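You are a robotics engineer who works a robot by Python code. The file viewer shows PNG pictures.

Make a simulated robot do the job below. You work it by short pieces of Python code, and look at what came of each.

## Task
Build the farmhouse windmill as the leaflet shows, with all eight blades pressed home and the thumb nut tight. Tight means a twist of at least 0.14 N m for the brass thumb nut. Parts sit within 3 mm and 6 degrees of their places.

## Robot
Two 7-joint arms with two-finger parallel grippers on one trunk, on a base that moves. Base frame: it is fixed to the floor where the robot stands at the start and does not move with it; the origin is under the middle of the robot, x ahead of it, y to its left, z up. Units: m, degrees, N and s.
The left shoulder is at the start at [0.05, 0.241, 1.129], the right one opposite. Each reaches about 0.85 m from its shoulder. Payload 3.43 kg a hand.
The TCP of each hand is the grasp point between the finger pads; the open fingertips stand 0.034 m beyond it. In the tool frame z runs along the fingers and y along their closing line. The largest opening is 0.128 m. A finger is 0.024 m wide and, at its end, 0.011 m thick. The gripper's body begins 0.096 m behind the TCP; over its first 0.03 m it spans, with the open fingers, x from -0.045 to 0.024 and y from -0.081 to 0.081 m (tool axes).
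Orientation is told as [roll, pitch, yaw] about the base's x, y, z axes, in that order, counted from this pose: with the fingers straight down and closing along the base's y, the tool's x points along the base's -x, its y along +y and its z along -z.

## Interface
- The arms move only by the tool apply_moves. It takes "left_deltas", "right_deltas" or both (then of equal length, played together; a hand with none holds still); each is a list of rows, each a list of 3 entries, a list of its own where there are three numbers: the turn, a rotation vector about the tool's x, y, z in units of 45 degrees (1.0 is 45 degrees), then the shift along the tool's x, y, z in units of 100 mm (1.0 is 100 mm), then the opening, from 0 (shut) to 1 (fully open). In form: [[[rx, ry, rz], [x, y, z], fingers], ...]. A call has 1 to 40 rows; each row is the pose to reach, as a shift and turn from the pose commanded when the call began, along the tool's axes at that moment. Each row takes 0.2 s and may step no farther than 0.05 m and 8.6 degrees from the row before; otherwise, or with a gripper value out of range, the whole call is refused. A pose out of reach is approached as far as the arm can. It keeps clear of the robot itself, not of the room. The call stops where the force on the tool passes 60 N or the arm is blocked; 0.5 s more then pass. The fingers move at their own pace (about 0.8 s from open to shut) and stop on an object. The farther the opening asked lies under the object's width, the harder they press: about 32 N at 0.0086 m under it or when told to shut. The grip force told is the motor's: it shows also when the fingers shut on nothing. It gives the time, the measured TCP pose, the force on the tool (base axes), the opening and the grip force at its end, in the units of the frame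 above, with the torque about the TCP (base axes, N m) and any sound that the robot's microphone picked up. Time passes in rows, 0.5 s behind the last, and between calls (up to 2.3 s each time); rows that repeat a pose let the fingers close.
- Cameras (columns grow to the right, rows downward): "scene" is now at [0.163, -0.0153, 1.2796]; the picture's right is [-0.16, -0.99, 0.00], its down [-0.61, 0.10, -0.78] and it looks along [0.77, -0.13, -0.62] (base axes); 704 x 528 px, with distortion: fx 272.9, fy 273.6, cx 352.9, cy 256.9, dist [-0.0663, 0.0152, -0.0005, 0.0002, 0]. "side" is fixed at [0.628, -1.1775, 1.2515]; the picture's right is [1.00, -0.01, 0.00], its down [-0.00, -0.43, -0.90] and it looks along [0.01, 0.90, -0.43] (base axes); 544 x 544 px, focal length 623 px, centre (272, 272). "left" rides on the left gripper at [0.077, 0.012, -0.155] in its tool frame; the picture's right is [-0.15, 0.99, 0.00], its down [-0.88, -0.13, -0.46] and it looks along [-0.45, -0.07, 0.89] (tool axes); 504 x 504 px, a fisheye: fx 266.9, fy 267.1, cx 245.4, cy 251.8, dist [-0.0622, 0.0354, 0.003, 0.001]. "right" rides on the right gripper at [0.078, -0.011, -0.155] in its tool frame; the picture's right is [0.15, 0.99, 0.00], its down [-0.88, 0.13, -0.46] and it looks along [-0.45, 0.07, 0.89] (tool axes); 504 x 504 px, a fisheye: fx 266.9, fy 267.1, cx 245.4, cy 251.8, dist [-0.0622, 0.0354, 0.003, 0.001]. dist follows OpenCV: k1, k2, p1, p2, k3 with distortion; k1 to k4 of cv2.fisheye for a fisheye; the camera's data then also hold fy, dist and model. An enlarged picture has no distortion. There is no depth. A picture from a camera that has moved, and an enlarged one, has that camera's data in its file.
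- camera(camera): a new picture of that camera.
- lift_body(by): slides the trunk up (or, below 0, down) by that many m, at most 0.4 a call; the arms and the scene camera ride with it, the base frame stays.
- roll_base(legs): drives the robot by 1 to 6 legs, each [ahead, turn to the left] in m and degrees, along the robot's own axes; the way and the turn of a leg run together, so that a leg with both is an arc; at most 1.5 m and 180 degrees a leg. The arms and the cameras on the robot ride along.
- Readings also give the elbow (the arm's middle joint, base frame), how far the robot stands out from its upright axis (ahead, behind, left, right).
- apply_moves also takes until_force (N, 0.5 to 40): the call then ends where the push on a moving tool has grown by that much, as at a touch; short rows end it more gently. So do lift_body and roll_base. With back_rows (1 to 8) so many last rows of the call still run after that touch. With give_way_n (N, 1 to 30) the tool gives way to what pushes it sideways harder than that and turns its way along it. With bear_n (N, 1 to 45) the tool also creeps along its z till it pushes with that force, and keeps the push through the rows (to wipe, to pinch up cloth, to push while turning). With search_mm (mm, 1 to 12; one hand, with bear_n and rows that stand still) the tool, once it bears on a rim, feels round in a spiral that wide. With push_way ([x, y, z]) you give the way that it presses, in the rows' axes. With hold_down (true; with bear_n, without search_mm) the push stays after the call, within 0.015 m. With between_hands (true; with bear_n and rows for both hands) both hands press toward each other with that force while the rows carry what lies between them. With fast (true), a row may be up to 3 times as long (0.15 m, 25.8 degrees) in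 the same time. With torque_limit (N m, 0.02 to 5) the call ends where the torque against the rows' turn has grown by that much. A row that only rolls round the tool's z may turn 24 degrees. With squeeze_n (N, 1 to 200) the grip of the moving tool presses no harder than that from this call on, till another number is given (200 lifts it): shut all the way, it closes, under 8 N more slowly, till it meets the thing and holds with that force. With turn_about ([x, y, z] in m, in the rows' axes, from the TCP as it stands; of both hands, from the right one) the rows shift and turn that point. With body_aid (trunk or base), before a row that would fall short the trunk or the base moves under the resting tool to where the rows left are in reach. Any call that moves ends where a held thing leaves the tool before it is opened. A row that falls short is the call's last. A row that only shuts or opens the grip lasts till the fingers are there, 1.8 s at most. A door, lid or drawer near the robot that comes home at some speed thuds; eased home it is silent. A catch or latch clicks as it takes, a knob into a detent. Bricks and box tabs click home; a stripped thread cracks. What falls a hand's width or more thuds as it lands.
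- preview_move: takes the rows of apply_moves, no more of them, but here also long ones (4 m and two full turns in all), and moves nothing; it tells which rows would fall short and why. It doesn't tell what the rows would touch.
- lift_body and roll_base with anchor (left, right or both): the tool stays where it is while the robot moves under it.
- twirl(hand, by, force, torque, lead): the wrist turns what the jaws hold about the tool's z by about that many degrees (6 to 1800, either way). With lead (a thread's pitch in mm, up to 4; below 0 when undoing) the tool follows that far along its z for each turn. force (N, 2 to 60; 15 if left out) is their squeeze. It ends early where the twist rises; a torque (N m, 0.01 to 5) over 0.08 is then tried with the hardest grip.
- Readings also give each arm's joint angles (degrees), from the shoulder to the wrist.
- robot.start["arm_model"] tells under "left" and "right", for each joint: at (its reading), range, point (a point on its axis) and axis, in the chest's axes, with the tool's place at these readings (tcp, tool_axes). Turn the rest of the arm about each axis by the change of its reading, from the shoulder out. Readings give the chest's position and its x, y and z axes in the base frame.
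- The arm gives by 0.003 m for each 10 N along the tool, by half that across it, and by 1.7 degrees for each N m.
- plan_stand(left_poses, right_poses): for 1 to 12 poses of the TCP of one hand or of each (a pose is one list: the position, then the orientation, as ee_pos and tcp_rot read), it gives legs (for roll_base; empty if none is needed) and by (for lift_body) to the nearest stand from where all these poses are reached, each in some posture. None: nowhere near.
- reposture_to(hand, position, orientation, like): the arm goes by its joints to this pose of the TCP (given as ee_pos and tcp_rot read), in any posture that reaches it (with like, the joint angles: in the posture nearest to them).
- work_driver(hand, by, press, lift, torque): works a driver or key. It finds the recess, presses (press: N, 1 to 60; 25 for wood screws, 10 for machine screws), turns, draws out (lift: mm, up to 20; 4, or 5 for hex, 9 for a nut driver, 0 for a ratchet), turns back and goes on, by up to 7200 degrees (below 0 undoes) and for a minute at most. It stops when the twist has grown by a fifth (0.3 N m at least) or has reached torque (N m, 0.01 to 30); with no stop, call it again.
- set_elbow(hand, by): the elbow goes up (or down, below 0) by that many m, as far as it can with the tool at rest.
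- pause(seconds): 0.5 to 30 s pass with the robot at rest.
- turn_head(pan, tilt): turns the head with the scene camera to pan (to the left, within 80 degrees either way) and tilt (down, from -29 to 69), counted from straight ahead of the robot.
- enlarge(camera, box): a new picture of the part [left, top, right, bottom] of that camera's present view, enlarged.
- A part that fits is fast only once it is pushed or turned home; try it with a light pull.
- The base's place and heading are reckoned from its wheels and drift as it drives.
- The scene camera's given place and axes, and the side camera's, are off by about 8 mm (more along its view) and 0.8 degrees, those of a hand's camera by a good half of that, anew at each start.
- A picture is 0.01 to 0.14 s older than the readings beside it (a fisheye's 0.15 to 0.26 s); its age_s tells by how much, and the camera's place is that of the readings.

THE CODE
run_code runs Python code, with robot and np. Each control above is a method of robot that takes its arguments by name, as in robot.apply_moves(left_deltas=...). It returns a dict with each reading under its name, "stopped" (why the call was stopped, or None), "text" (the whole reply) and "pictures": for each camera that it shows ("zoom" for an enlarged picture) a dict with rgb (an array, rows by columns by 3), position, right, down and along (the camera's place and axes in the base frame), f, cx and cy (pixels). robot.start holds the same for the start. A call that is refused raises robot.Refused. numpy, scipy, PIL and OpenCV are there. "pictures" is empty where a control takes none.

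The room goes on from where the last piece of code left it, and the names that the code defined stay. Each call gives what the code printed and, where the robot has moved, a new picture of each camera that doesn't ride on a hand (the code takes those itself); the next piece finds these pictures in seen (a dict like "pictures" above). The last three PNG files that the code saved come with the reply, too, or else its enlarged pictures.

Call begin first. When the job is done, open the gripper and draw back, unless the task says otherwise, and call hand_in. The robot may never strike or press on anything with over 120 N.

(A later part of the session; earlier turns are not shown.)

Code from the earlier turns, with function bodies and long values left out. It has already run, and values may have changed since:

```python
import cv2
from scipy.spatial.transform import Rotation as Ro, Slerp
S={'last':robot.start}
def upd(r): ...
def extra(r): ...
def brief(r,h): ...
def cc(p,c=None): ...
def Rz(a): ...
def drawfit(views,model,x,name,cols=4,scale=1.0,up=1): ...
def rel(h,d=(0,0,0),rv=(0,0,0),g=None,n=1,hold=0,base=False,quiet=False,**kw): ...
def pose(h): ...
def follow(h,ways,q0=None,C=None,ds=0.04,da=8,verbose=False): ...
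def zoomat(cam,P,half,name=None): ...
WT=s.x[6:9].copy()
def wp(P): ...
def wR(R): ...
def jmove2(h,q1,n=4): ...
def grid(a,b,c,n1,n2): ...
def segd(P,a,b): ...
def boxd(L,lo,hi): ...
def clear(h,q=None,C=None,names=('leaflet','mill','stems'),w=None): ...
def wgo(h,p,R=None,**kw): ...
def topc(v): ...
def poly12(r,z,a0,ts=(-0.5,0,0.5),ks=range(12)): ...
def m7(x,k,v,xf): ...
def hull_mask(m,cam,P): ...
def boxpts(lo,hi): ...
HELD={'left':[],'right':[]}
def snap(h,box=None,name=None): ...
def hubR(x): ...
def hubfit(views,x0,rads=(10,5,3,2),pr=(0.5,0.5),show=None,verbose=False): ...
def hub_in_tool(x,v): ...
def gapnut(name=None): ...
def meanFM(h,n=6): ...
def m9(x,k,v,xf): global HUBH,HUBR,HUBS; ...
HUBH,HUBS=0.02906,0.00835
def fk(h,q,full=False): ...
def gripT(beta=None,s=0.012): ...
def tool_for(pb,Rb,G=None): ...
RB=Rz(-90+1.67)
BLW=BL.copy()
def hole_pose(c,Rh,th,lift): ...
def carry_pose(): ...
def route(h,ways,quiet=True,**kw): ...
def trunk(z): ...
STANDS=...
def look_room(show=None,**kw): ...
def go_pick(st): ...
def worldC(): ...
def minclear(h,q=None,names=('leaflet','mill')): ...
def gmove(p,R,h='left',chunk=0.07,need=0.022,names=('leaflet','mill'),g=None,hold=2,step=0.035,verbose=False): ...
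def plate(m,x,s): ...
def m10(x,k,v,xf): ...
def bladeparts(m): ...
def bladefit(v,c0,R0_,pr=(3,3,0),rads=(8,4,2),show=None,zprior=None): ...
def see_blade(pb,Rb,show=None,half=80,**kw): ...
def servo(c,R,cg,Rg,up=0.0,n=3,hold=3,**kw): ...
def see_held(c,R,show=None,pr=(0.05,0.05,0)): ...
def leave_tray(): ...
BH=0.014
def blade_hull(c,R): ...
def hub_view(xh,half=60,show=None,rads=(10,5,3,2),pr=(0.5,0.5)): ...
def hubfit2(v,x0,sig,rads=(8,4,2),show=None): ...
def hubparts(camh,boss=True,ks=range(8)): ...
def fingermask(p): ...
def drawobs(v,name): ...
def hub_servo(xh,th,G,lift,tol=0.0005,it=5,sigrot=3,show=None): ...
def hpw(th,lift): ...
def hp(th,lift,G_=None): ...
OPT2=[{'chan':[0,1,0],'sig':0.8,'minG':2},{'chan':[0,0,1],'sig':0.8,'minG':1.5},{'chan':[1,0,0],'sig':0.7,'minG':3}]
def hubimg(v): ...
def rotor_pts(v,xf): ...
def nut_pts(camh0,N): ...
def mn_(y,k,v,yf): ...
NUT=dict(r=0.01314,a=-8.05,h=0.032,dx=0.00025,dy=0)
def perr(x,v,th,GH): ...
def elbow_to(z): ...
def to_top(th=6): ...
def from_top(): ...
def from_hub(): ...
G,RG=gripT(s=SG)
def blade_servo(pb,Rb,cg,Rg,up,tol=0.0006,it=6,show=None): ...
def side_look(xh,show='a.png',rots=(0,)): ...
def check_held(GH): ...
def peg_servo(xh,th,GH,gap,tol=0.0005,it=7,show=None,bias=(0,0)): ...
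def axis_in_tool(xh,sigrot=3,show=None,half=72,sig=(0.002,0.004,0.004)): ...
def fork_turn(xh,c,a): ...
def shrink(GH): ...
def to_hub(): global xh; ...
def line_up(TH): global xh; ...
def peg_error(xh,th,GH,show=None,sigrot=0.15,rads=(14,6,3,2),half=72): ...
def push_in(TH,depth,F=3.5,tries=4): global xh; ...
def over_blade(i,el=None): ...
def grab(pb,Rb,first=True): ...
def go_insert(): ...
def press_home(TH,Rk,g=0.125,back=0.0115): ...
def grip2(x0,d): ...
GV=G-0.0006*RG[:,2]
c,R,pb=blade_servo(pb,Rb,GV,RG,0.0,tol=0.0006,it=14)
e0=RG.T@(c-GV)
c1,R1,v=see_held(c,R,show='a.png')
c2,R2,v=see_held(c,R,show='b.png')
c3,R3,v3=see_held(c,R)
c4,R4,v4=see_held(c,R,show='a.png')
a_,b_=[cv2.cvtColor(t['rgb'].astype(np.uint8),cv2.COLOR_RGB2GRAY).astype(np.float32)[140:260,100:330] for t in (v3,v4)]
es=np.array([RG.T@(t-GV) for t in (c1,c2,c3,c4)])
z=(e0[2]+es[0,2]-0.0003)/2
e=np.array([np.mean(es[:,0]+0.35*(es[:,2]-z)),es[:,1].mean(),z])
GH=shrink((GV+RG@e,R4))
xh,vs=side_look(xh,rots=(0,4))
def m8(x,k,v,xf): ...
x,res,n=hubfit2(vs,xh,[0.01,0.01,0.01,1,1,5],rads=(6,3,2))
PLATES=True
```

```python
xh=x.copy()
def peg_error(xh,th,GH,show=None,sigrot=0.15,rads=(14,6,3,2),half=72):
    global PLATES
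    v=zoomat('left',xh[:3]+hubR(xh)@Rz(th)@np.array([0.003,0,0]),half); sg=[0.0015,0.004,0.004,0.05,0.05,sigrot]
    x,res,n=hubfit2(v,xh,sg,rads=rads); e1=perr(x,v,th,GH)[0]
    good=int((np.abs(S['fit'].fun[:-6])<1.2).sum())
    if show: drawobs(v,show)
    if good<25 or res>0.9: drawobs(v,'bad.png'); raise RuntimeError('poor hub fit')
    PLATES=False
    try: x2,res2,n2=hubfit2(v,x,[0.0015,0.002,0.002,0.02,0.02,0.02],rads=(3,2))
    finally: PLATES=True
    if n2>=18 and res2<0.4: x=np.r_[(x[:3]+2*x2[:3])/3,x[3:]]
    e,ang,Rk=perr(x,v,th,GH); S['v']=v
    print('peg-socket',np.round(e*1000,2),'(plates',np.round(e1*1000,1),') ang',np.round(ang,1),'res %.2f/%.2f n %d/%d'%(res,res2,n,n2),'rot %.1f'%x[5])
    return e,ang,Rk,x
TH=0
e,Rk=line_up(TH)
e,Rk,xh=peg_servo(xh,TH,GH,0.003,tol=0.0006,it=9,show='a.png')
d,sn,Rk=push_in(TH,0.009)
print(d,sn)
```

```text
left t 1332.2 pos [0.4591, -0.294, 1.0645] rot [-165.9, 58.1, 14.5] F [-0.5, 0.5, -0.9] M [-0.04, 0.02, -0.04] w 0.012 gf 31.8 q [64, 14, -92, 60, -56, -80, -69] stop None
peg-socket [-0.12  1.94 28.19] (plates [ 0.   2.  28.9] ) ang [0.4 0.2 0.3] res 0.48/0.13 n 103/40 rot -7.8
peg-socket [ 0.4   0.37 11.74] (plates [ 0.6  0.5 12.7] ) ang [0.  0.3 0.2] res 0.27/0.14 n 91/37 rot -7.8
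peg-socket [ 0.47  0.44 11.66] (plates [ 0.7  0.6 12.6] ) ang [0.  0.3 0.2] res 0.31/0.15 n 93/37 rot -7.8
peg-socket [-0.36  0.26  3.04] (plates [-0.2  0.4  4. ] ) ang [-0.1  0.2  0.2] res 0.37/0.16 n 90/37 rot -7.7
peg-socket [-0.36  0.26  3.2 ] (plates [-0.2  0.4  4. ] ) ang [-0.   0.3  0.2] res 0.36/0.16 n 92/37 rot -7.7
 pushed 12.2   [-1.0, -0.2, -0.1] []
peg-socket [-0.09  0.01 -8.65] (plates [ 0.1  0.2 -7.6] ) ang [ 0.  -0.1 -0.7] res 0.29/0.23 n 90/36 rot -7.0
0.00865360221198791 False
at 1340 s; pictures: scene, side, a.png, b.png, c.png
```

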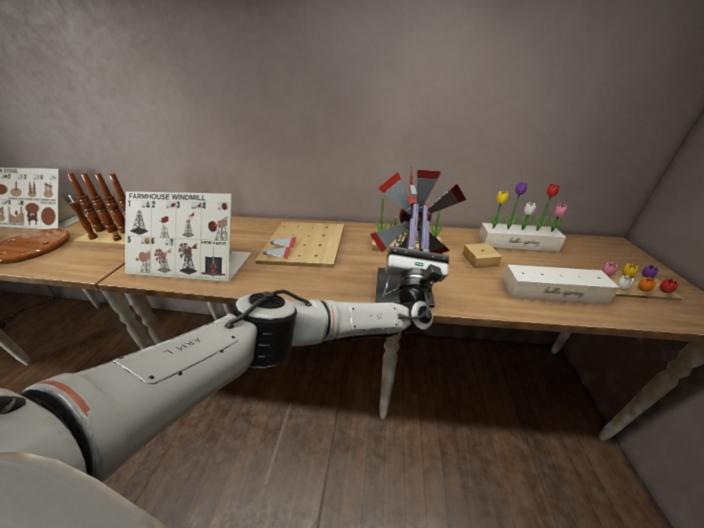

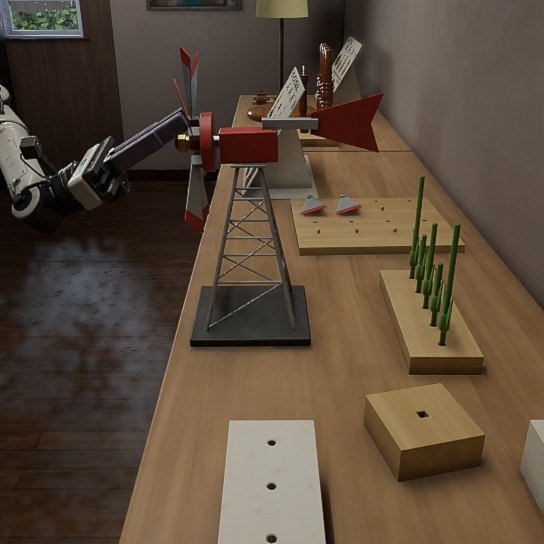

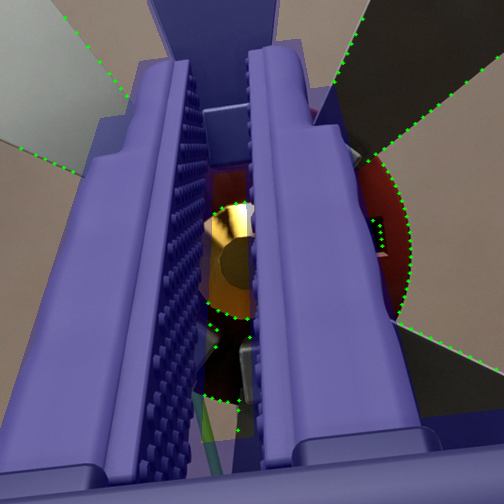

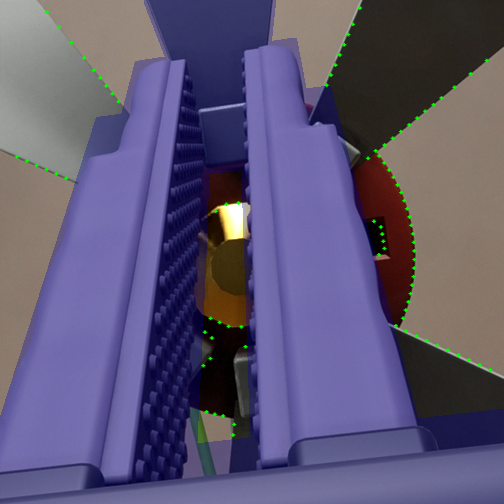

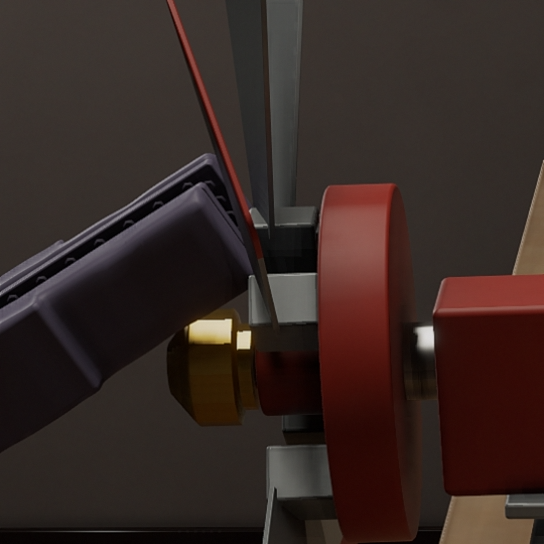

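```python
d,sn,Rk=push_in(TH,0.0135,tries=2)
print(d,sn)
```

```text
peg-socket [-0.04  0.04 -8.68] (plates [ 0.2  0.2 -7.9] ) ang [ 0.1 -0.3 -0.6] res 0.31/0.16 n 88/37 rot -7.0
 pushed 4.8 stopped  [-1.2, 0.0, 1.7] []
peg-socket [-0.01 -0.   -8.3 ] (plates [ 0.2  0.1 -7.4] ) ang [ 0.1 -0.4 -0.6] res 0.32/0.15 n 90/37 rot -7.0
 pushed 5.2 stopped  [-2.8, 0.0, 0.9] []
peg-socket [ 0.03 -0.   -8.6 ] (plates [ 0.2  0.1 -7.8] ) ang [ 0.1 -0.5 -0.5] res 0.35/0.15 n 89/35 rot -7.1
0.008599780567033796 False
at 1343 s; pictures: scene, side, b.png, c.png
```

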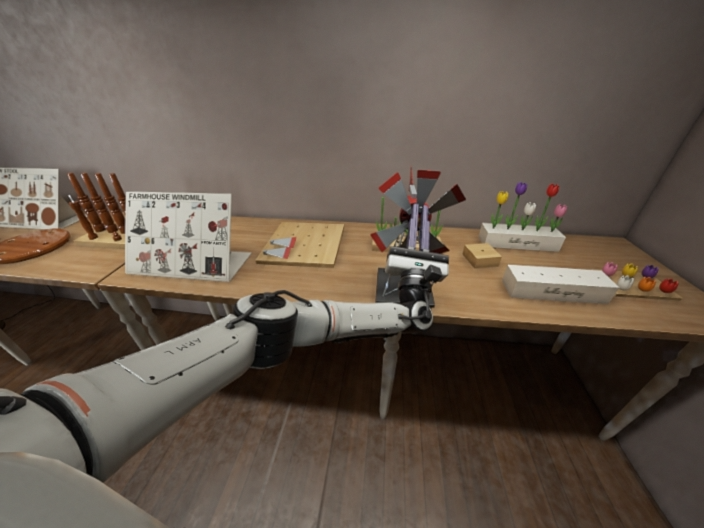

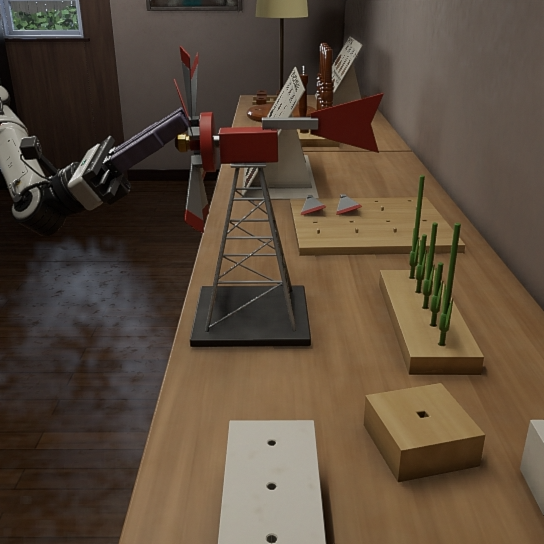

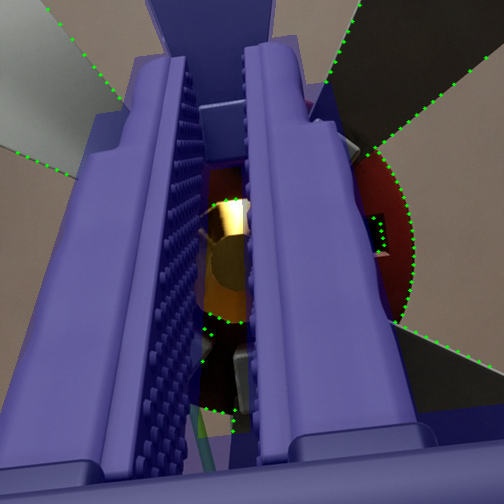

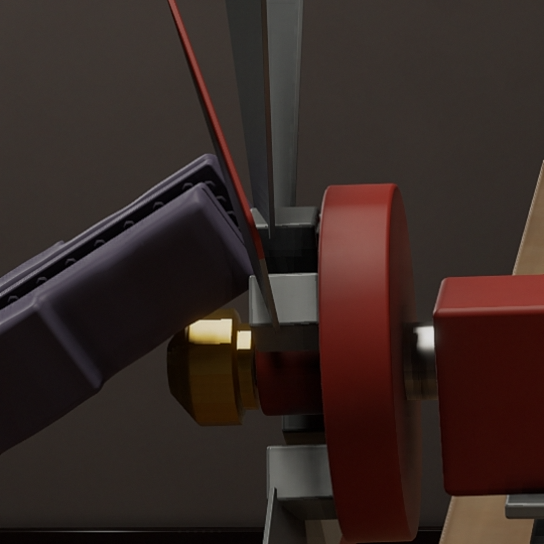

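```python
r=rel('left',g=0.12,hold=3); HELD['left']=[]
v1=zoomat('side',[0.525,-0.30,1.10],70,'a.png')
r=rel('left',Rk[:,2]*0.004,n=4,hold=1)
v1=zoomat('side',[0.525,-0.30,1.10],70,'b.png'); v2=snap('left',[165,100,325,320],'c.png')
```

```text
left t 1343.8 pos [0.4938, -0.294, 1.0649] rot [-166.0, 57.7, 14.3] F [-2.8, -1.2, 2.1] M [0.03, -0.08, -0.05] w 0.0134 gf 0.0 q [65, 10, -92, 46, -57, -74, -62] stop None
left t 1344.9 pos [0.4917, -0.2932, 1.0664] rot [-165.9, 57.7, 14.6] F [2.1, -0.3, 2.3] M [0.01, -0.04, -0.01] w 0.0147 gf 0.0 q [65, 10, -91, 48, -57, -75, -63] stop None
at 1345 s; pictures: scene, side, a.png, b.png, c.png
```

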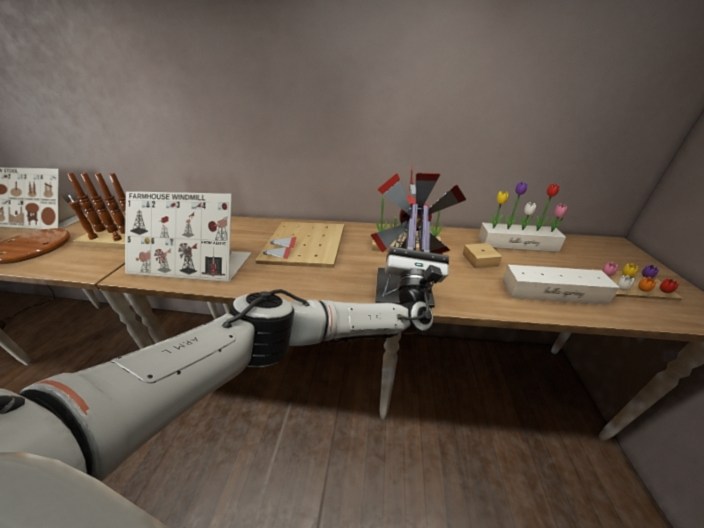

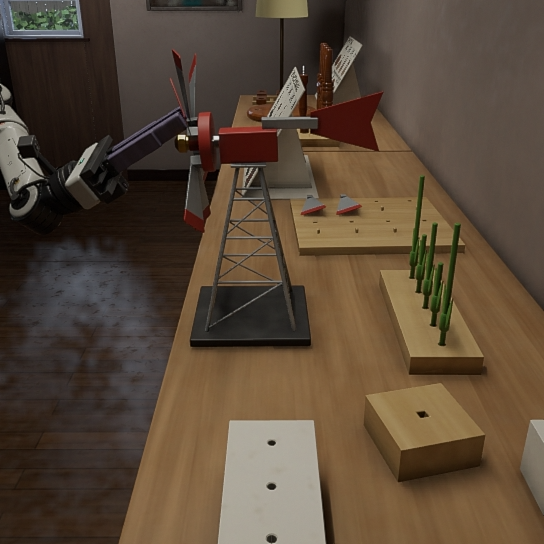

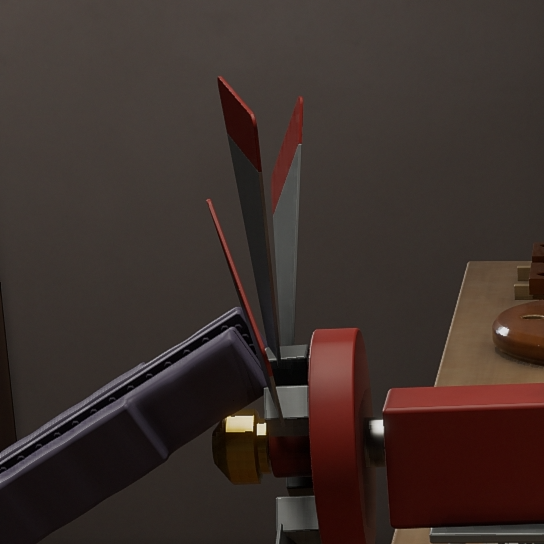

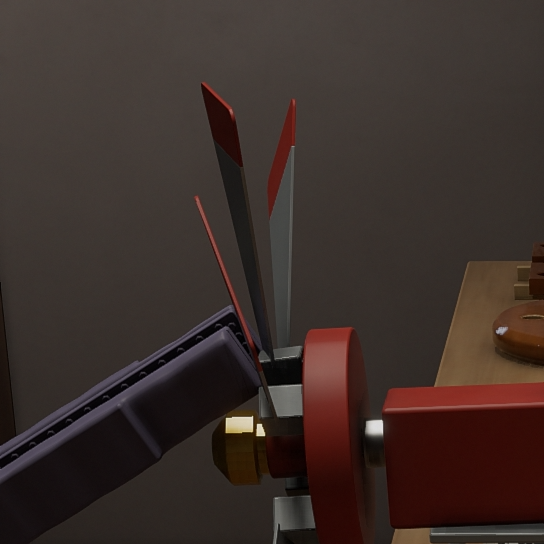

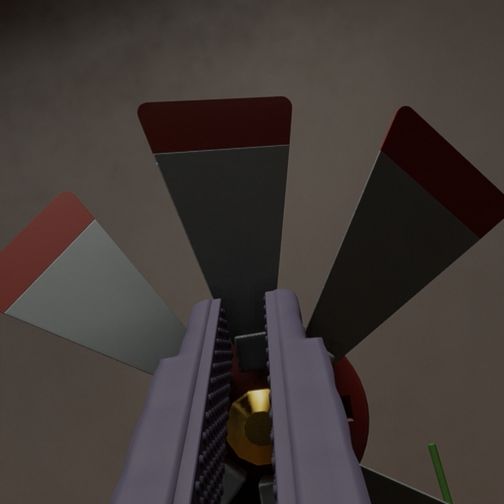

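```python
r=rel('left',Rk[:,2]*0.003+Rk[:,0]*0.001,n=4,hold=2)
v1=zoomat('side',[0.525,-0.30,1.08],55,'b.png'); v2=snap('left',[165,100,325,320],'c.png')
```

```text
left t 1346.2 pos [0.4888, -0.2938, 1.0654] rot [-165.9, 57.9, 14.6] F [-0.3, 0.6, -0.2] M [0.03, -0.01, -0.01] w 0.0157 gf 0.1 q [65, 10, -91, 49, -57, -75, -64] stop None
at 1346 s; pictures: scene, side, b.png, c.png
```

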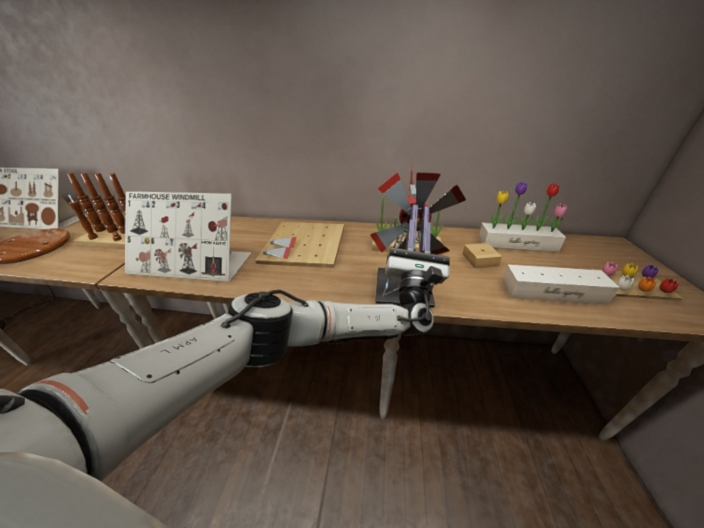

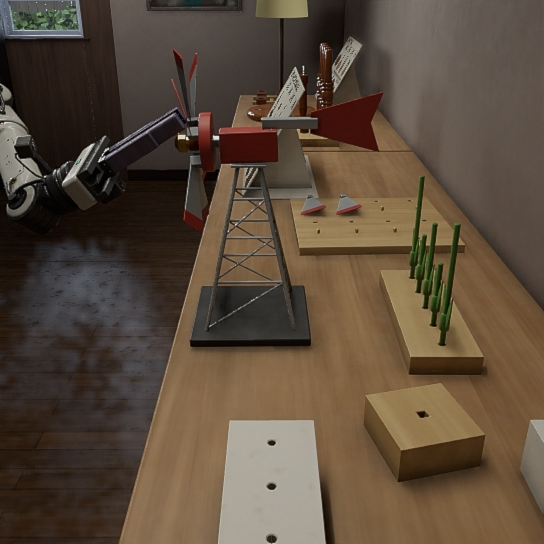

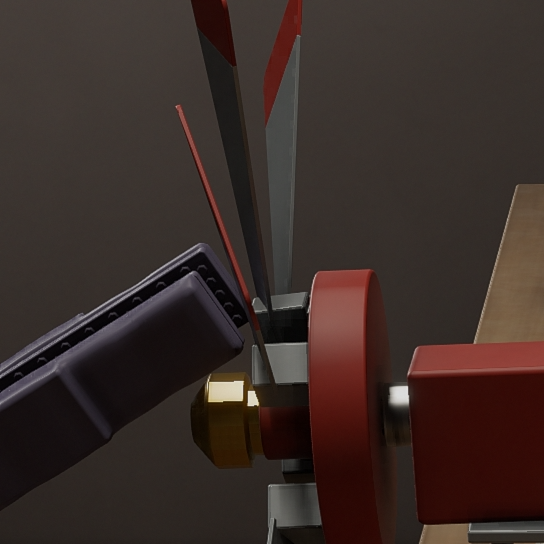

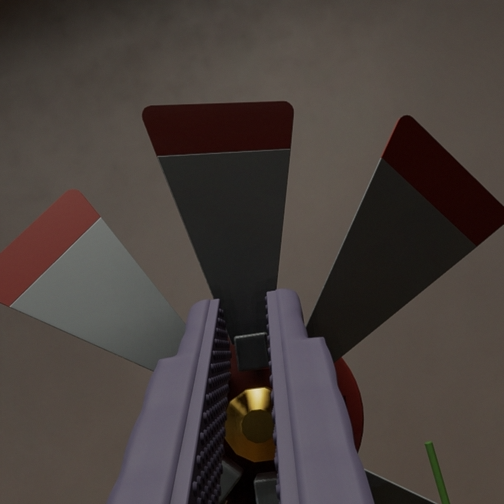

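```python
r=rel('left',Rk[:,2]*0.002+Rk[:,0]*0.003,n=3,hold=1,quiet=True)
r=rel('left',g=0,hold=3)
v1=zoomat('side',[0.525,-0.30,1.08],55,'a.png')
r=rel('left',-Rk[:,2]*0.007+Rk[:,0]*0.001,n=16,hold=1,until_force=3.5); print('snap' in r['text'])
v1=zoomat('side',[0.525,-0.30,1.08],55,'b.png')
```

```text
left t 1348.7 pos [0.4859, -0.2942, 1.0683] rot [-165.9, 57.9, 14.6] F [-0.1, 0.7, 0.0] M [0.02, -0.02, -0.01] w 0.0 gf 24.8 q [65, 11, -91, 51, -57, -76, -65] stop None
left t 1352.5 pos [0.493, -0.2956, 1.0689] rot [-165.9, 57.9, 14.6] F [-1.0, 0.0, 0.2] M [0.0, -0.02, 0.0] w 0.0 gf 24.7 q [66, 10, -91, 48, -57, -74, -64] stop None
False
at 1353 s; pictures: scene, side, a.png, b.png
```

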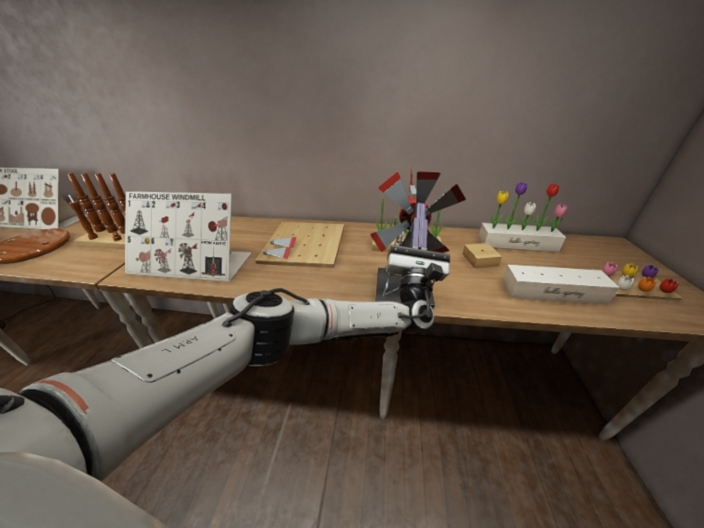

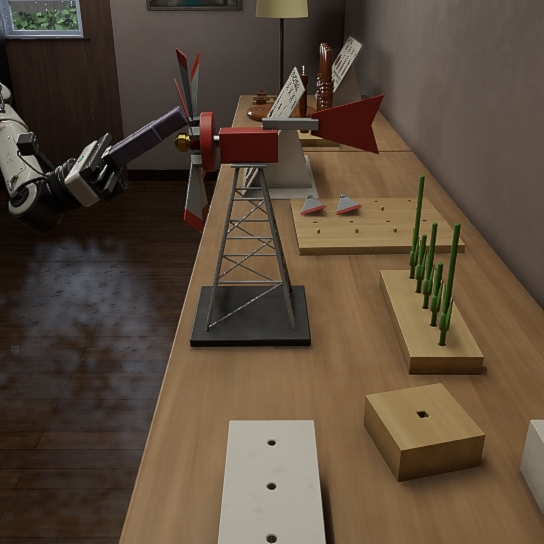

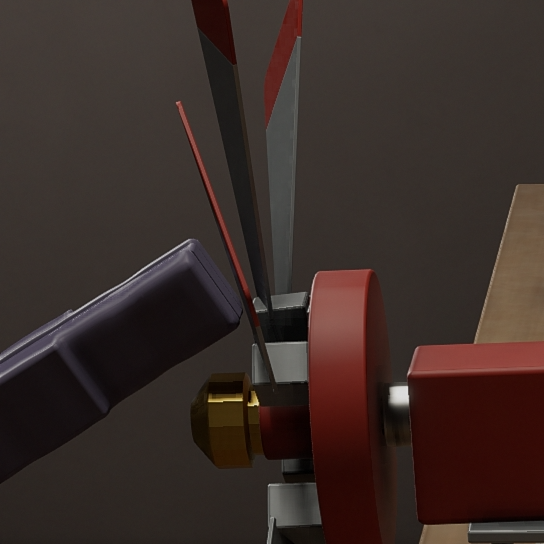

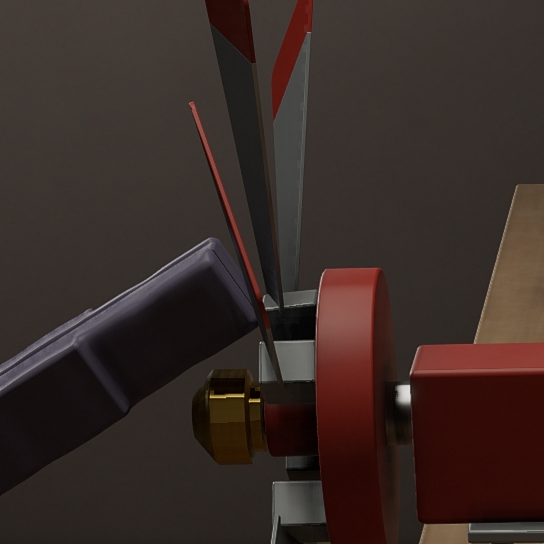

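```python
r=rel('left',-Rk[:,2]*0.004+Rk[:,0]*0.002,n=12,hold=1,until_force=4); print('snap' in r['text'])
v1=zoomat('side',[0.525,-0.30,1.08],55,'b.png')
```

```text
left t 1355.7 pos [0.494, -0.2955, 1.0706] rot [-165.9, 57.9, 14.5] F [-1.8, 0.1, -0.1] M [0.02, -0.01, -0.03] w 0.0 gf 25.3 q [66, 10, -91, 48, -57, -74, -63] stop stopped in row 13 (left hand): the force on the tool changed by as much as was asked; the commanded pose now lies on the row's line, as far along as the tool got heard: snap stopped in row 13 (left hand): the force on the tool changed by as much as was asked; the commanded pose now lies on the row's line, as far along as the tool got
True
at 1356 s; pictures: scene, side, b.png
```

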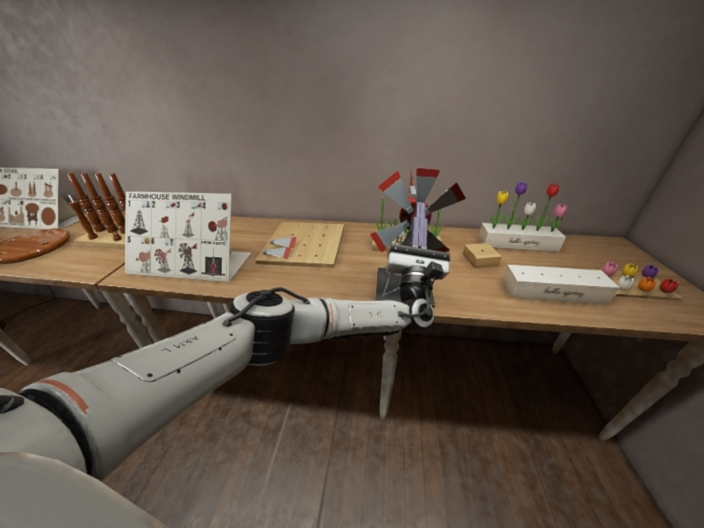

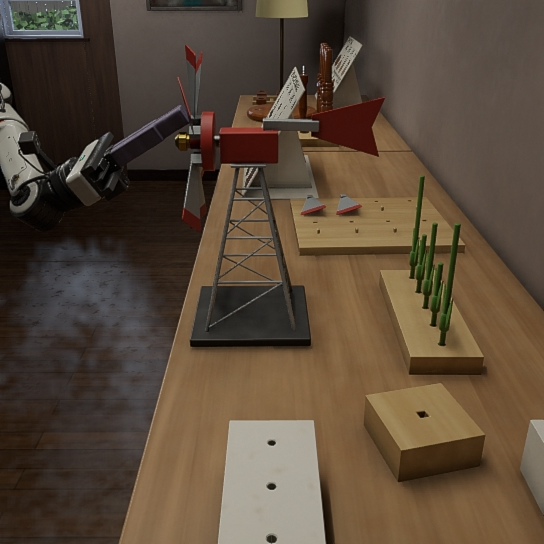

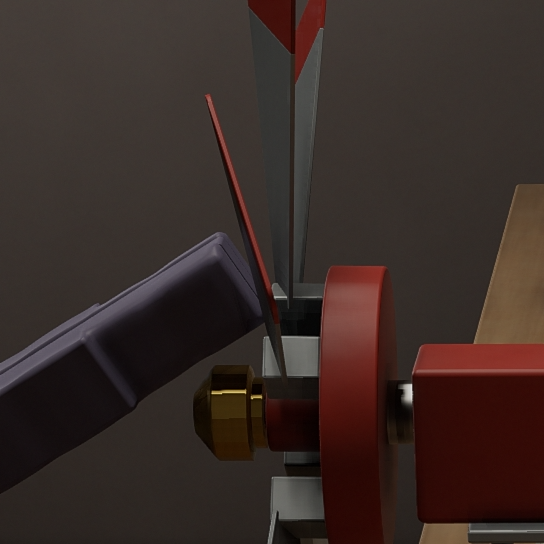

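```python
FILLED=[0,45,135,180,225,315]
r=rel('left',Rk[:,2]*0.02,n=4,quiet=True)
r=rel('left',Rk[:,2]*0.05,g=0.75,n=3,hold=3)
v=zoomat('left',xh[:3],72); x,res,n=hubfit2(v,xh,[0.005,0.005,0.005,1,1,3],rads=(20,12,6,3,2)); print(np.round(x,4),res,n,'yaw',x[3]-WT[2]); drawfit([v],m8,x,'a.png',1)
xh=x.copy()
route('left',[hp(t,0.08) for t in (30,60)],step=0.035); elbow_to(1.12)
route('left',[hp(90+xh[5],0.08)],step=0.035,hold=1)
GK=(grip2(0.001,0.0045),RG)
route('left',[tool_for(*hole_pose(xh[:3],hubR(xh),90,0.03),G=GK)],step=0.025,hold=2)
def hub_servo(xh,th,G,lift,tol=0.001,it=4,sigrot=3,show=None):
    for i in range(it):
        v=zoomat('left',xh[:3],72); xh,res,n=hubfit2(v,xh,[0.003,0.004,0.004,0.05,0.05,sigrot],rads=(16,8,4,2))
        if show: drawobs(v,show)
        if n<40 or res>0.9: drawobs(v,'bad.png'); raise RuntimeError('poor hub fit %d %.2f'%(n,res))
        c,R=hub_in_tool(xh,v); cb,Rb_=hole_pose(c,R,th,lift); e=Rb_.T@(G[0]-cb); ang=np.degrees(Ro.from_matrix(Rb_.T@G[1]).as_rotvec())
        print(' err',np.round(e*1000,2),'ang',np.round(ang,2),'n',n,'res %.2f'%res,np.round(xh,4)[[0,1,2,5]])
        if np.linalg.norm(e)<tol*1.5 and np.abs(ang).max()<1.5 or i==it-1: break
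        r=rel('left',-Rb_@(e*(1 if np.linalg.norm(e)>0.003 else 0.6)),-Rb_@ang,n=max(2,int(np.linalg.norm(e)/0.003)),hold=3,quiet=True,turn_about=[float(t) for t in G[0]])
        if r['stopped'] or extra(r): brief(r,'left'); raise RuntimeError('servo')
    return xh,c,R,Rb_
xh,c,R,Rk=hub_servo(xh,90,GK,0.012,show='b.png')
```

```text
left t 1358.0 pos [0.4245, -0.2976, 1.069] rot [-165.7, 57.9, 14.8] F [0.4, 0.1, -0.3] M [-0.01, 0.01, 0.01] w 0.0956 gf 0.0 q [62, 16, -90, 69, -57, -84, -75] stop None
[ 0.5463 -0.2891  1.047   1.4299 -1.7033 -7.2439] 0.39693432691034114 355 yaw -0.5953470909484673
left t 1361.0 pos [0.4202, -0.2802, 1.0508] rot [108.0, 24.5, -54.3] F [0.4, -0.5, -1.0] M [-0.04, -0.03, 0.01] w 0.0956 gf 0.1 q [58, -2, -70, 52, -54, -97, -22] stop None
left t 1363.8 pos [0.4223, -0.2762, 1.0463] rot [94.5, 5.4, -58.3] F [0.1, 0.2, -0.2] M [0.01, 0.02, -0.02] w 0.0956 gf 0.1 q [79, -2, -104, 54, 0, -107, 12] stop None
left t 1365.1 pos [0.4692, -0.2678, 1.0495] rot [95.5, 5.2, -58.0] F [0.1, -0.6, -0.3] M [0.0, -0.04, 0.0] w 0.0956 gf 0.1 q [78, -6, -104, 38, -1, -96, 12] stop None
 err [ 1.48 -1.94 17.76] ang [0.02 0.52 0.17] n 328 res 0.45 [ 0.5445 -0.2895  1.048  -7.4857]
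 err [-1.   -0.69 -0.42] ang [-0.23 -0.13  0.06] n 309 res 0.39 [ 0.5451 -0.2875  1.0453 -7.3892]
at 1367 s; pictures: scene, side, a.png, b.png
```

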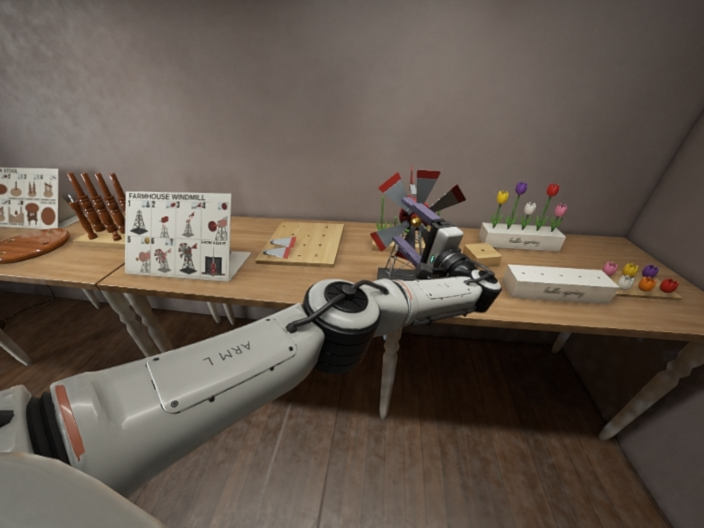

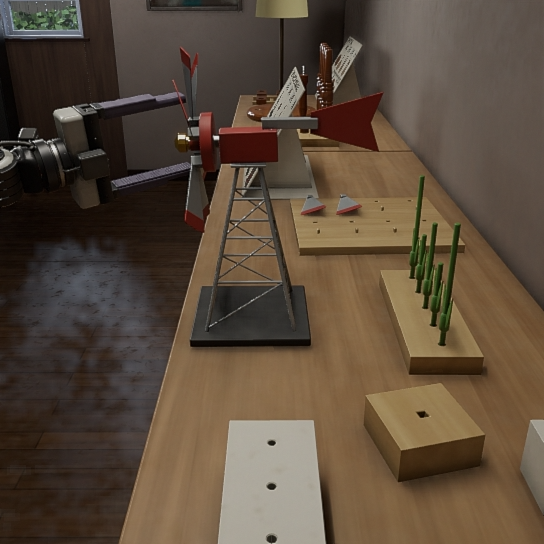

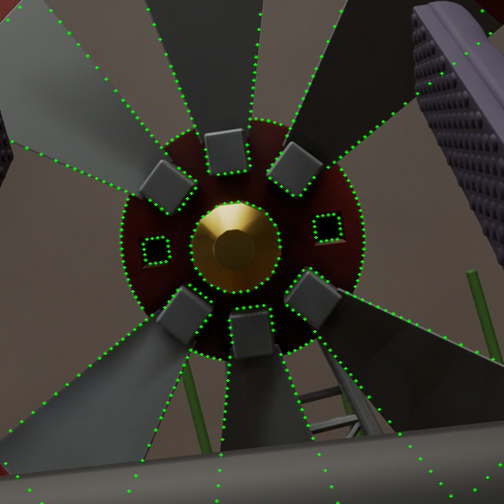

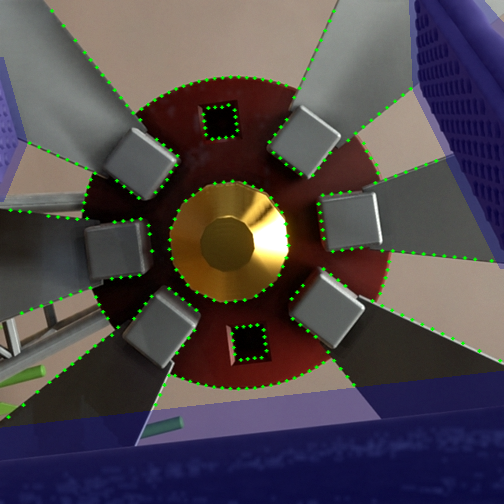

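```python
r=rel('left',Rk[:,0]*0.001,g=0.04,hold=4,quiet=True)
r=rel('left',-Rk[:,2]*0.0112,n=16,hold=2,until_force=2.5)
xh,c,R=axis_in_tool(xh,show='a.png'); AX=R[:,2].copy()
C0=GK[0]-RG@np.array([HUBH,0,BH]); print('wanted',np.round(C0*1000,1),'off',np.round(RG.T@(c-C0)*1000,1))
p0,R0_=pose('left'); ways=[]
for a in (30,60,100):
    dR=Ro.from_rotvec(np.radians(a)*AX).as_matrix(); ways.append((p0+R0_@(c-dR@c),R0_@dR))
for o in follow('left',ways): print(o)
def fork_turn(xh,c,a,lag=0):
    r=rel('left',(c-C0)*0.7,AX*a,n=max(2,int(abs(a)/1.5)),hold=2,turn_about=[float(t) for t in C0],until_force=3)
    if r['stopped']: raise RuntimeError('fork')
    xh=xh.copy(); xh[5]+=a-lag; o=axis_in_tool(xh,show='a.png',sigrot=5); print('off',np.round(RG.T@(o[1]-C0)*1000,1)); return o
xh,c,R=fork_turn(xh,c,25,lag=6)
v1=zoomat('side',[0.525,-0.30,1.045],55,'b.png')
```

```text
left t 1371.5 pos [0.4967, -0.2684, 1.0485] rot [95.5, 5.3, -57.6] F [0.0, 0.7, -0.2] M [0.01, -0.01, -0.01] w 0.005 gf 0.0 q [75, -18, -104, 10, -2, -80, 12] stop None left hand out of reach, approached as far as the arm can: row 15 (row 15: the arm is stretched; short by 0.003 m and 0.0 degrees)
hub in tool [-45.5  -1.   30.7] rot -7.2 res 0.43 good 55/93
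wanted [-42.8   0.   27.2] off [-0.6  1.  -4.4]
(np.float64(9.1), np.float64(0.0), array([ 79,  -6, -92,  34,   4, -86,  30]), array([ 0.12, -0.15,  1.12]))
(np.float64(19.6), np.float64(0.0), array([ 79,   4, -81,  50,   8, -85,  48]), array([ 0.14, -0.1 ,  1.12]))
(np.float64(29.1), np.float64(0.0), array([ 72,  15, -66,  68,  10, -73,  72]), array([ 0.15, -0.03,  1.09]))
left t 1375.3 pos [0.4991, -0.2698, 1.0388] rot [82.8, -15.9, -57.0] F [-0.7, -0.1, 0.3] M [-0.03, 0.01, 0.0] w 0.005 gf 0.0 q [80, -8, -96, 29, 5, -85, 27] stop None
hub in tool [-42.8  -0.6  28. ] rot 11.0 res 0.38 good 63/104
off [ 0.4  0.6 -0.7]
at 1375 s; pictures: scene, side, a.png, b.png
```

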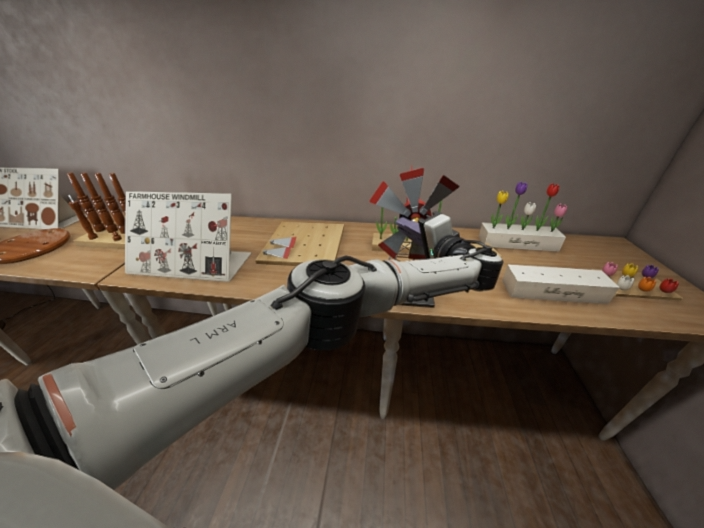

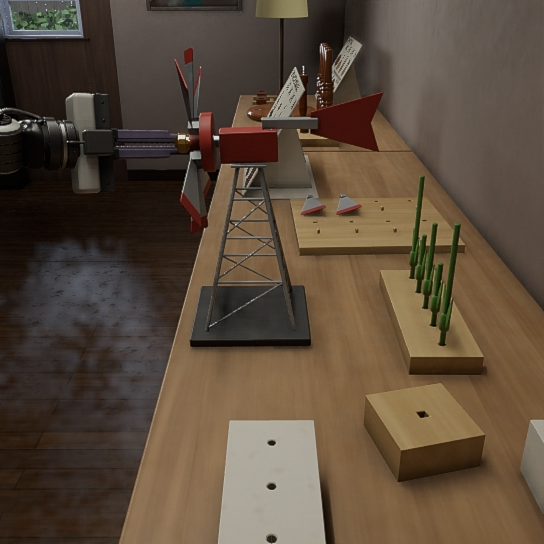

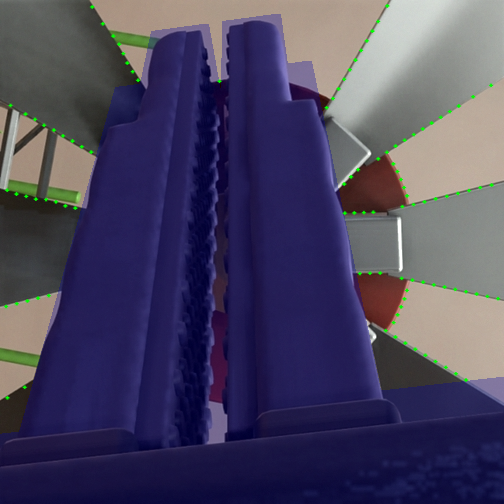

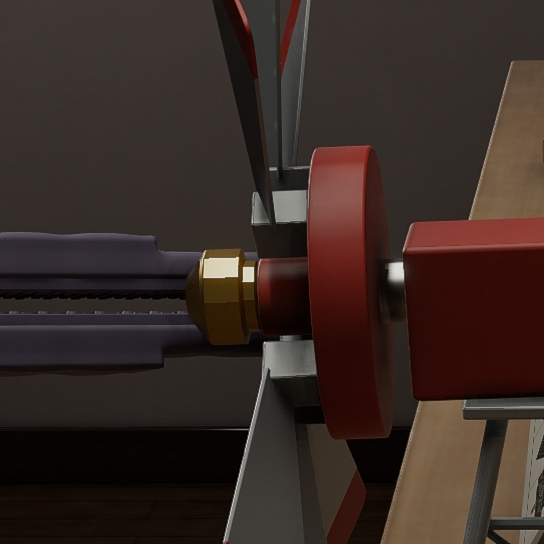

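```python
xh,c,R=fork_turn(xh,c,28)
xh,c,R=fork_turn(xh,c,28)
xh,c,R=fork_turn(xh,c,90-xh[5])
r=rel('left',(0,0,0),-AX*3,n=2,turn_about=[float(t) for t in C0],quiet=True)
r=rel('left',AX*0.02,n=5,hold=1,quiet=True)
r=rel('left',AX*0.055,g=0.7,n=3,hold=3)
v=zoomat('left',xh[:3],72); x,res,n=hubfit2(v,xh,[0.005,0.005,0.005,1,1,3],rads=(20,12,6,3,2)); print(np.round(x,4),res,n,'yaw',x[3]-WT[2]); drawfit([v],m8,x,'a.png',1)
v1=zoomat('side',[0.525,-0.30,1.045],55,'b.png')
```

```text
left t 1379.5 pos [0.4993, -0.2753, 1.0273] rot [64.9, -39.0, -49.4] F [-0.8, 0.8, -0.7] M [0.01, -0.02, -0.02] w 0.005 gf 0.0 q [80, 1, -84, 45, 8, -85, 44] stop None
hub in tool [-42.5  -0.5  26.9] rot 39.3 res 0.41 good 54/98
off [0.1 0.5 0.4]
left t 1383.9 pos [0.5004, -0.286, 1.0221] rot [31.7, -57.3, -24.9] F [-0.1, 0.2, -1.0] M [0.03, 0.0, -0.02] w 0.005 gf 0.1 q [76, 10, -75, 59, 10, -79, 61] stop None
hub in tool [-43.    0.6  25.9] rot 68.3 res 0.33 good 57/96
off [-0.8 -0.6  1.1]
left t 1387.2 pos [0.4995, -0.2942, 1.0228] rot [-10.7, -60.7, 11.2] F [0.6, -0.9, -0.5] M [-0.02, 0.02, 0.0] w 0.005 gf 0.0 q [71, 16, -66, 68, 10, -72, 74] stop None
hub in tool [-42.    0.4  27.4] rot 92.3 res 0.29 good 63/100
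off [ 0.8 -0.4  0.2]
left t 1390.7 pos [0.4251, -0.2922, 1.0216] rot [-5.0, -61.1, 6.1] F [0.7, -0.6, 0.1] M [0.02, -0.01, -0.01] w 0.0894 gf 0.0 q [70, 20, -70, 87, 10, -87, 78] stop None
[ 0.5461 -0.2887  1.0471  1.991  -1.2546 94.8788] 0.5976520486769497 367 yaw -0.03426150130407457
at 1391 s; pictures: scene, side, a.png, b.png
```

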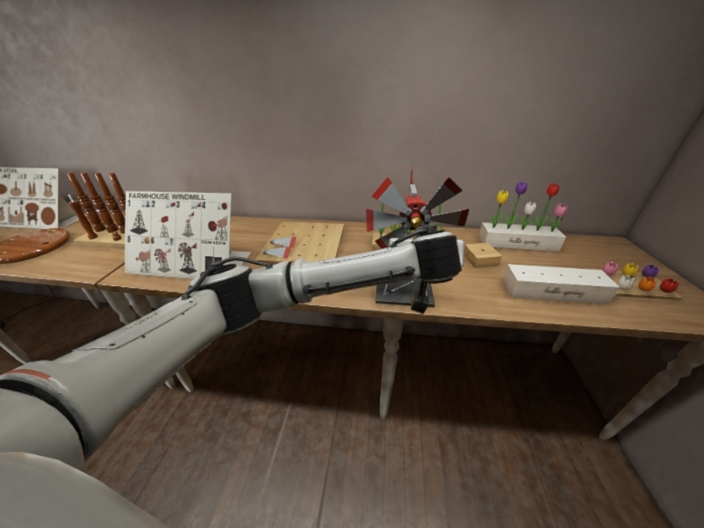

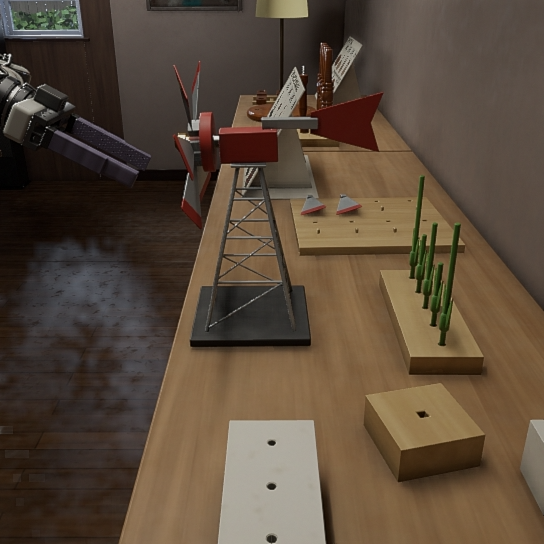

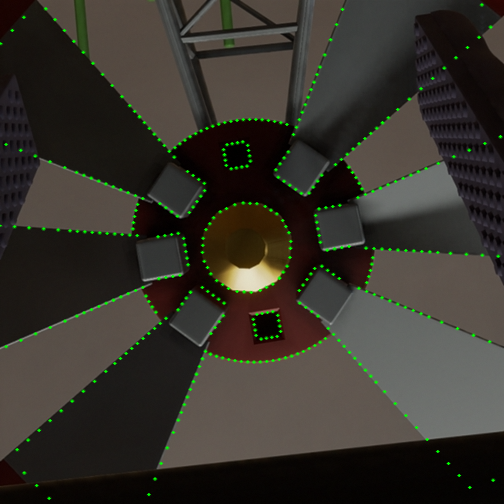

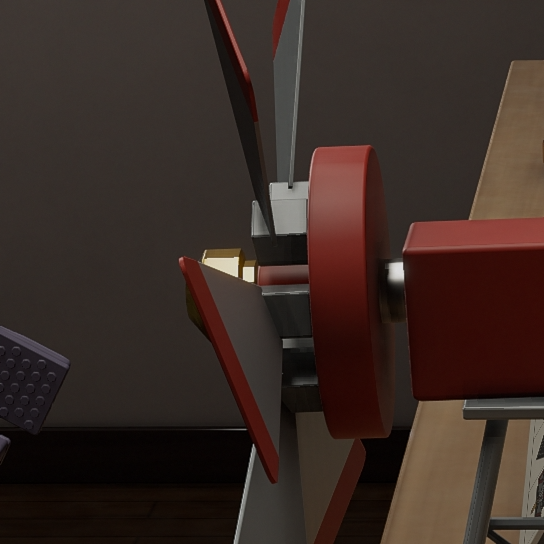

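```python
xh=x.copy(); xh[5]-=90; ROT=xh[5]; FILLED=[45,90,135,225,270,315]; HYAW=0.5; HPIT=-1.2
rel('left',g=0.1,quiet=True); elbow_to(1.21)
from_hub()
go_pick(STANDS[5])
RU=gripT(beta=-10)[1]; GU=np.array([0.012,0,0.034])-0.001*RU[:,0]+0.007*RU[:,2]
def up_pose(i,dz=0): 
    p,R=tool_for(wp(np.r_[BLW[i][:2]-0.001,0.7945]),wR(RB),(GU,RU)); return p+[0,0,dz],R
for i in (1,0):
    print('blade',i)
    for o in follow('left',[(up_pose(5,0.22)),up_pose(5,0.07),up_pose(i,0.07),up_pose(i),up_pose(i,0.04),up_pose(5,0.04),up_pose(5)]): print(o,clear('left',o[2],worldC(),w=0.03))
```

```text
left t 1398.3 pos [0.1953, 0.005, 1.1047] rot [-0.3, 29.9, 89.3] F [-0.5, 1.1, -0.1] M [0.02, 0.02, 0.04] w 0.0122 gf 0.0 q [102, 88, -78, 108, 121, -93, 134] stop None
trunk 1.2285 None []
drove to [  0.143  -0.128 -19.725]
locate score 0.046 res 0.52 n 105/112 shift [-0.0061  0.0091 -0.0624] robot [  0.149  -0.138 -19.663] OK
blade 1
(np.float64(16.6), np.float64(0.0), array([100,  49, -98,  64,  88, -98, 125]), array([0.54, 0.23, 1.26])) {'leaflet': ('fing', 0.2), 'mill': ('cam', 0.265), 'stems': ('cam', 0.266)}
(np.float64(21.4), np.float64(0.0), array([  84,   47, -101,   61,   86,  -81,  126]), array([0.55, 0.22, 1.2 ])) {'leaflet': ('fore', 0.164), 'mill': ('cam', 0.249), 'stems': ('cam', 0.173)}
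(np.float64(35.0), np.float64(0.0), array([  83,   60, -101,   57,   87,  -78,  111]), array([0.51, 0.28, 1.2 ])) {'leaflet': ('body', 0.043), 'mill': ('upper', 0.283), 'stems': ('cam', 0.31)}
(np.float64(41.6), np.float64(0.0), array([  74,   54, -101,   49,   89,  -69,  108]), array([0.52, 0.26, 1.17])) {'leaflet': ('fing', 0.061), 'mill': ('upper', 0.275), 'stems': ('cam', 0.289)}
(np.float64(40.8), np.float64(0.0), array([  79,   58, -100,   54,   87,  -74,  110]), array([0.52, 0.27, 1.19])) {'leaflet': ('body', 0.05), 'mill': ('upper', 0.281), 'stems': ('cam', 0.303)}
(np.float64(37.2), np.float64(0.0), array([  81,   46, -100,   58,   85,  -78,  126]), array([0.55, 0.21, 1.19])) {'leaflet': ('fore', 0.155), 'mill': ('cam', 0.253), 'stems': ('cam', 0.171)}
(np.float64(39.4), np.float64(0.0), array([  76,   43, -100,   53,   85,  -73,  125]), array([0.55, 0.2 , 1.17])) {'leaflet': ('fore', 0.145), 'mill': ('upper', 0.253), 'stems': ('cam', 0.161)}
blade 0
(np.float64(16.6), np.float64(0.0), array([100,  49, -98,  64,  88, -98, 125]), array([0.54, 0.23, 1.26])) {'leaflet': ('fing', 0.2), 'mill': ('cam', 0.265), 'stems': ('cam', 0.266)}
(np.float64(21.4), np.float64(0.0), array([  84,   47, -101,   61,   86,  -81,  126]), array([0.55, 0.22, 1.2 ])) {'leaflet': ('fore', 0.164), 'mill': ('cam', 0.249), 'stems': ('cam', 0.173)}
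(np.float64(34.9), np.float64(0.0), array([  85,   75, -103,   85,   82,  -78,  124]), array([0.45, 0.33, 1.22])) {'leaflet': ('body', 0.043), 'mill': ('upper', 0.285), 'stems': ('cam', 0.327)}
(np.float64(42.0), np.float64(0.0), array([  77,   70, -105,   78,   82,  -68,  124]), array([0.47, 0.32, 1.19])) {'leaflet': ('body', 0.043), 'mill': ('upper', 0.285), 'stems': ('cam', 0.315)}
(np.float64(41.4), np.float64(0.0), array([  81,   73, -103,   82,   81,  -74,  124]), array([0.46, 0.33, 1.21])) {'leaflet': ('body', 0.041), 'mill': ('upper', 0.285), 'stems': ('cam', 0.322)}
(np.float64(37.2), np.float64(0.0), array([  80,   46, -100,   58,   85,  -78,  126]), array([0.55, 0.21, 1.19])) {'leaflet': ('fore', 0.151), 'mill': ('cam', 0.254), 'stems': ('cam', 0.171)}
(np.float64(39.3), np.float64(0.0), array([  76,   43, -100,   53,   85,  -74,  125]), array([0.55, 0.2 , 1.17])) {'leaflet': ('fore', 0.145), 'mill': ('upper', 0.253), 'stems': ('cam', 0.162)}
at 1407 s; pictures: scene, side, z1.png
```

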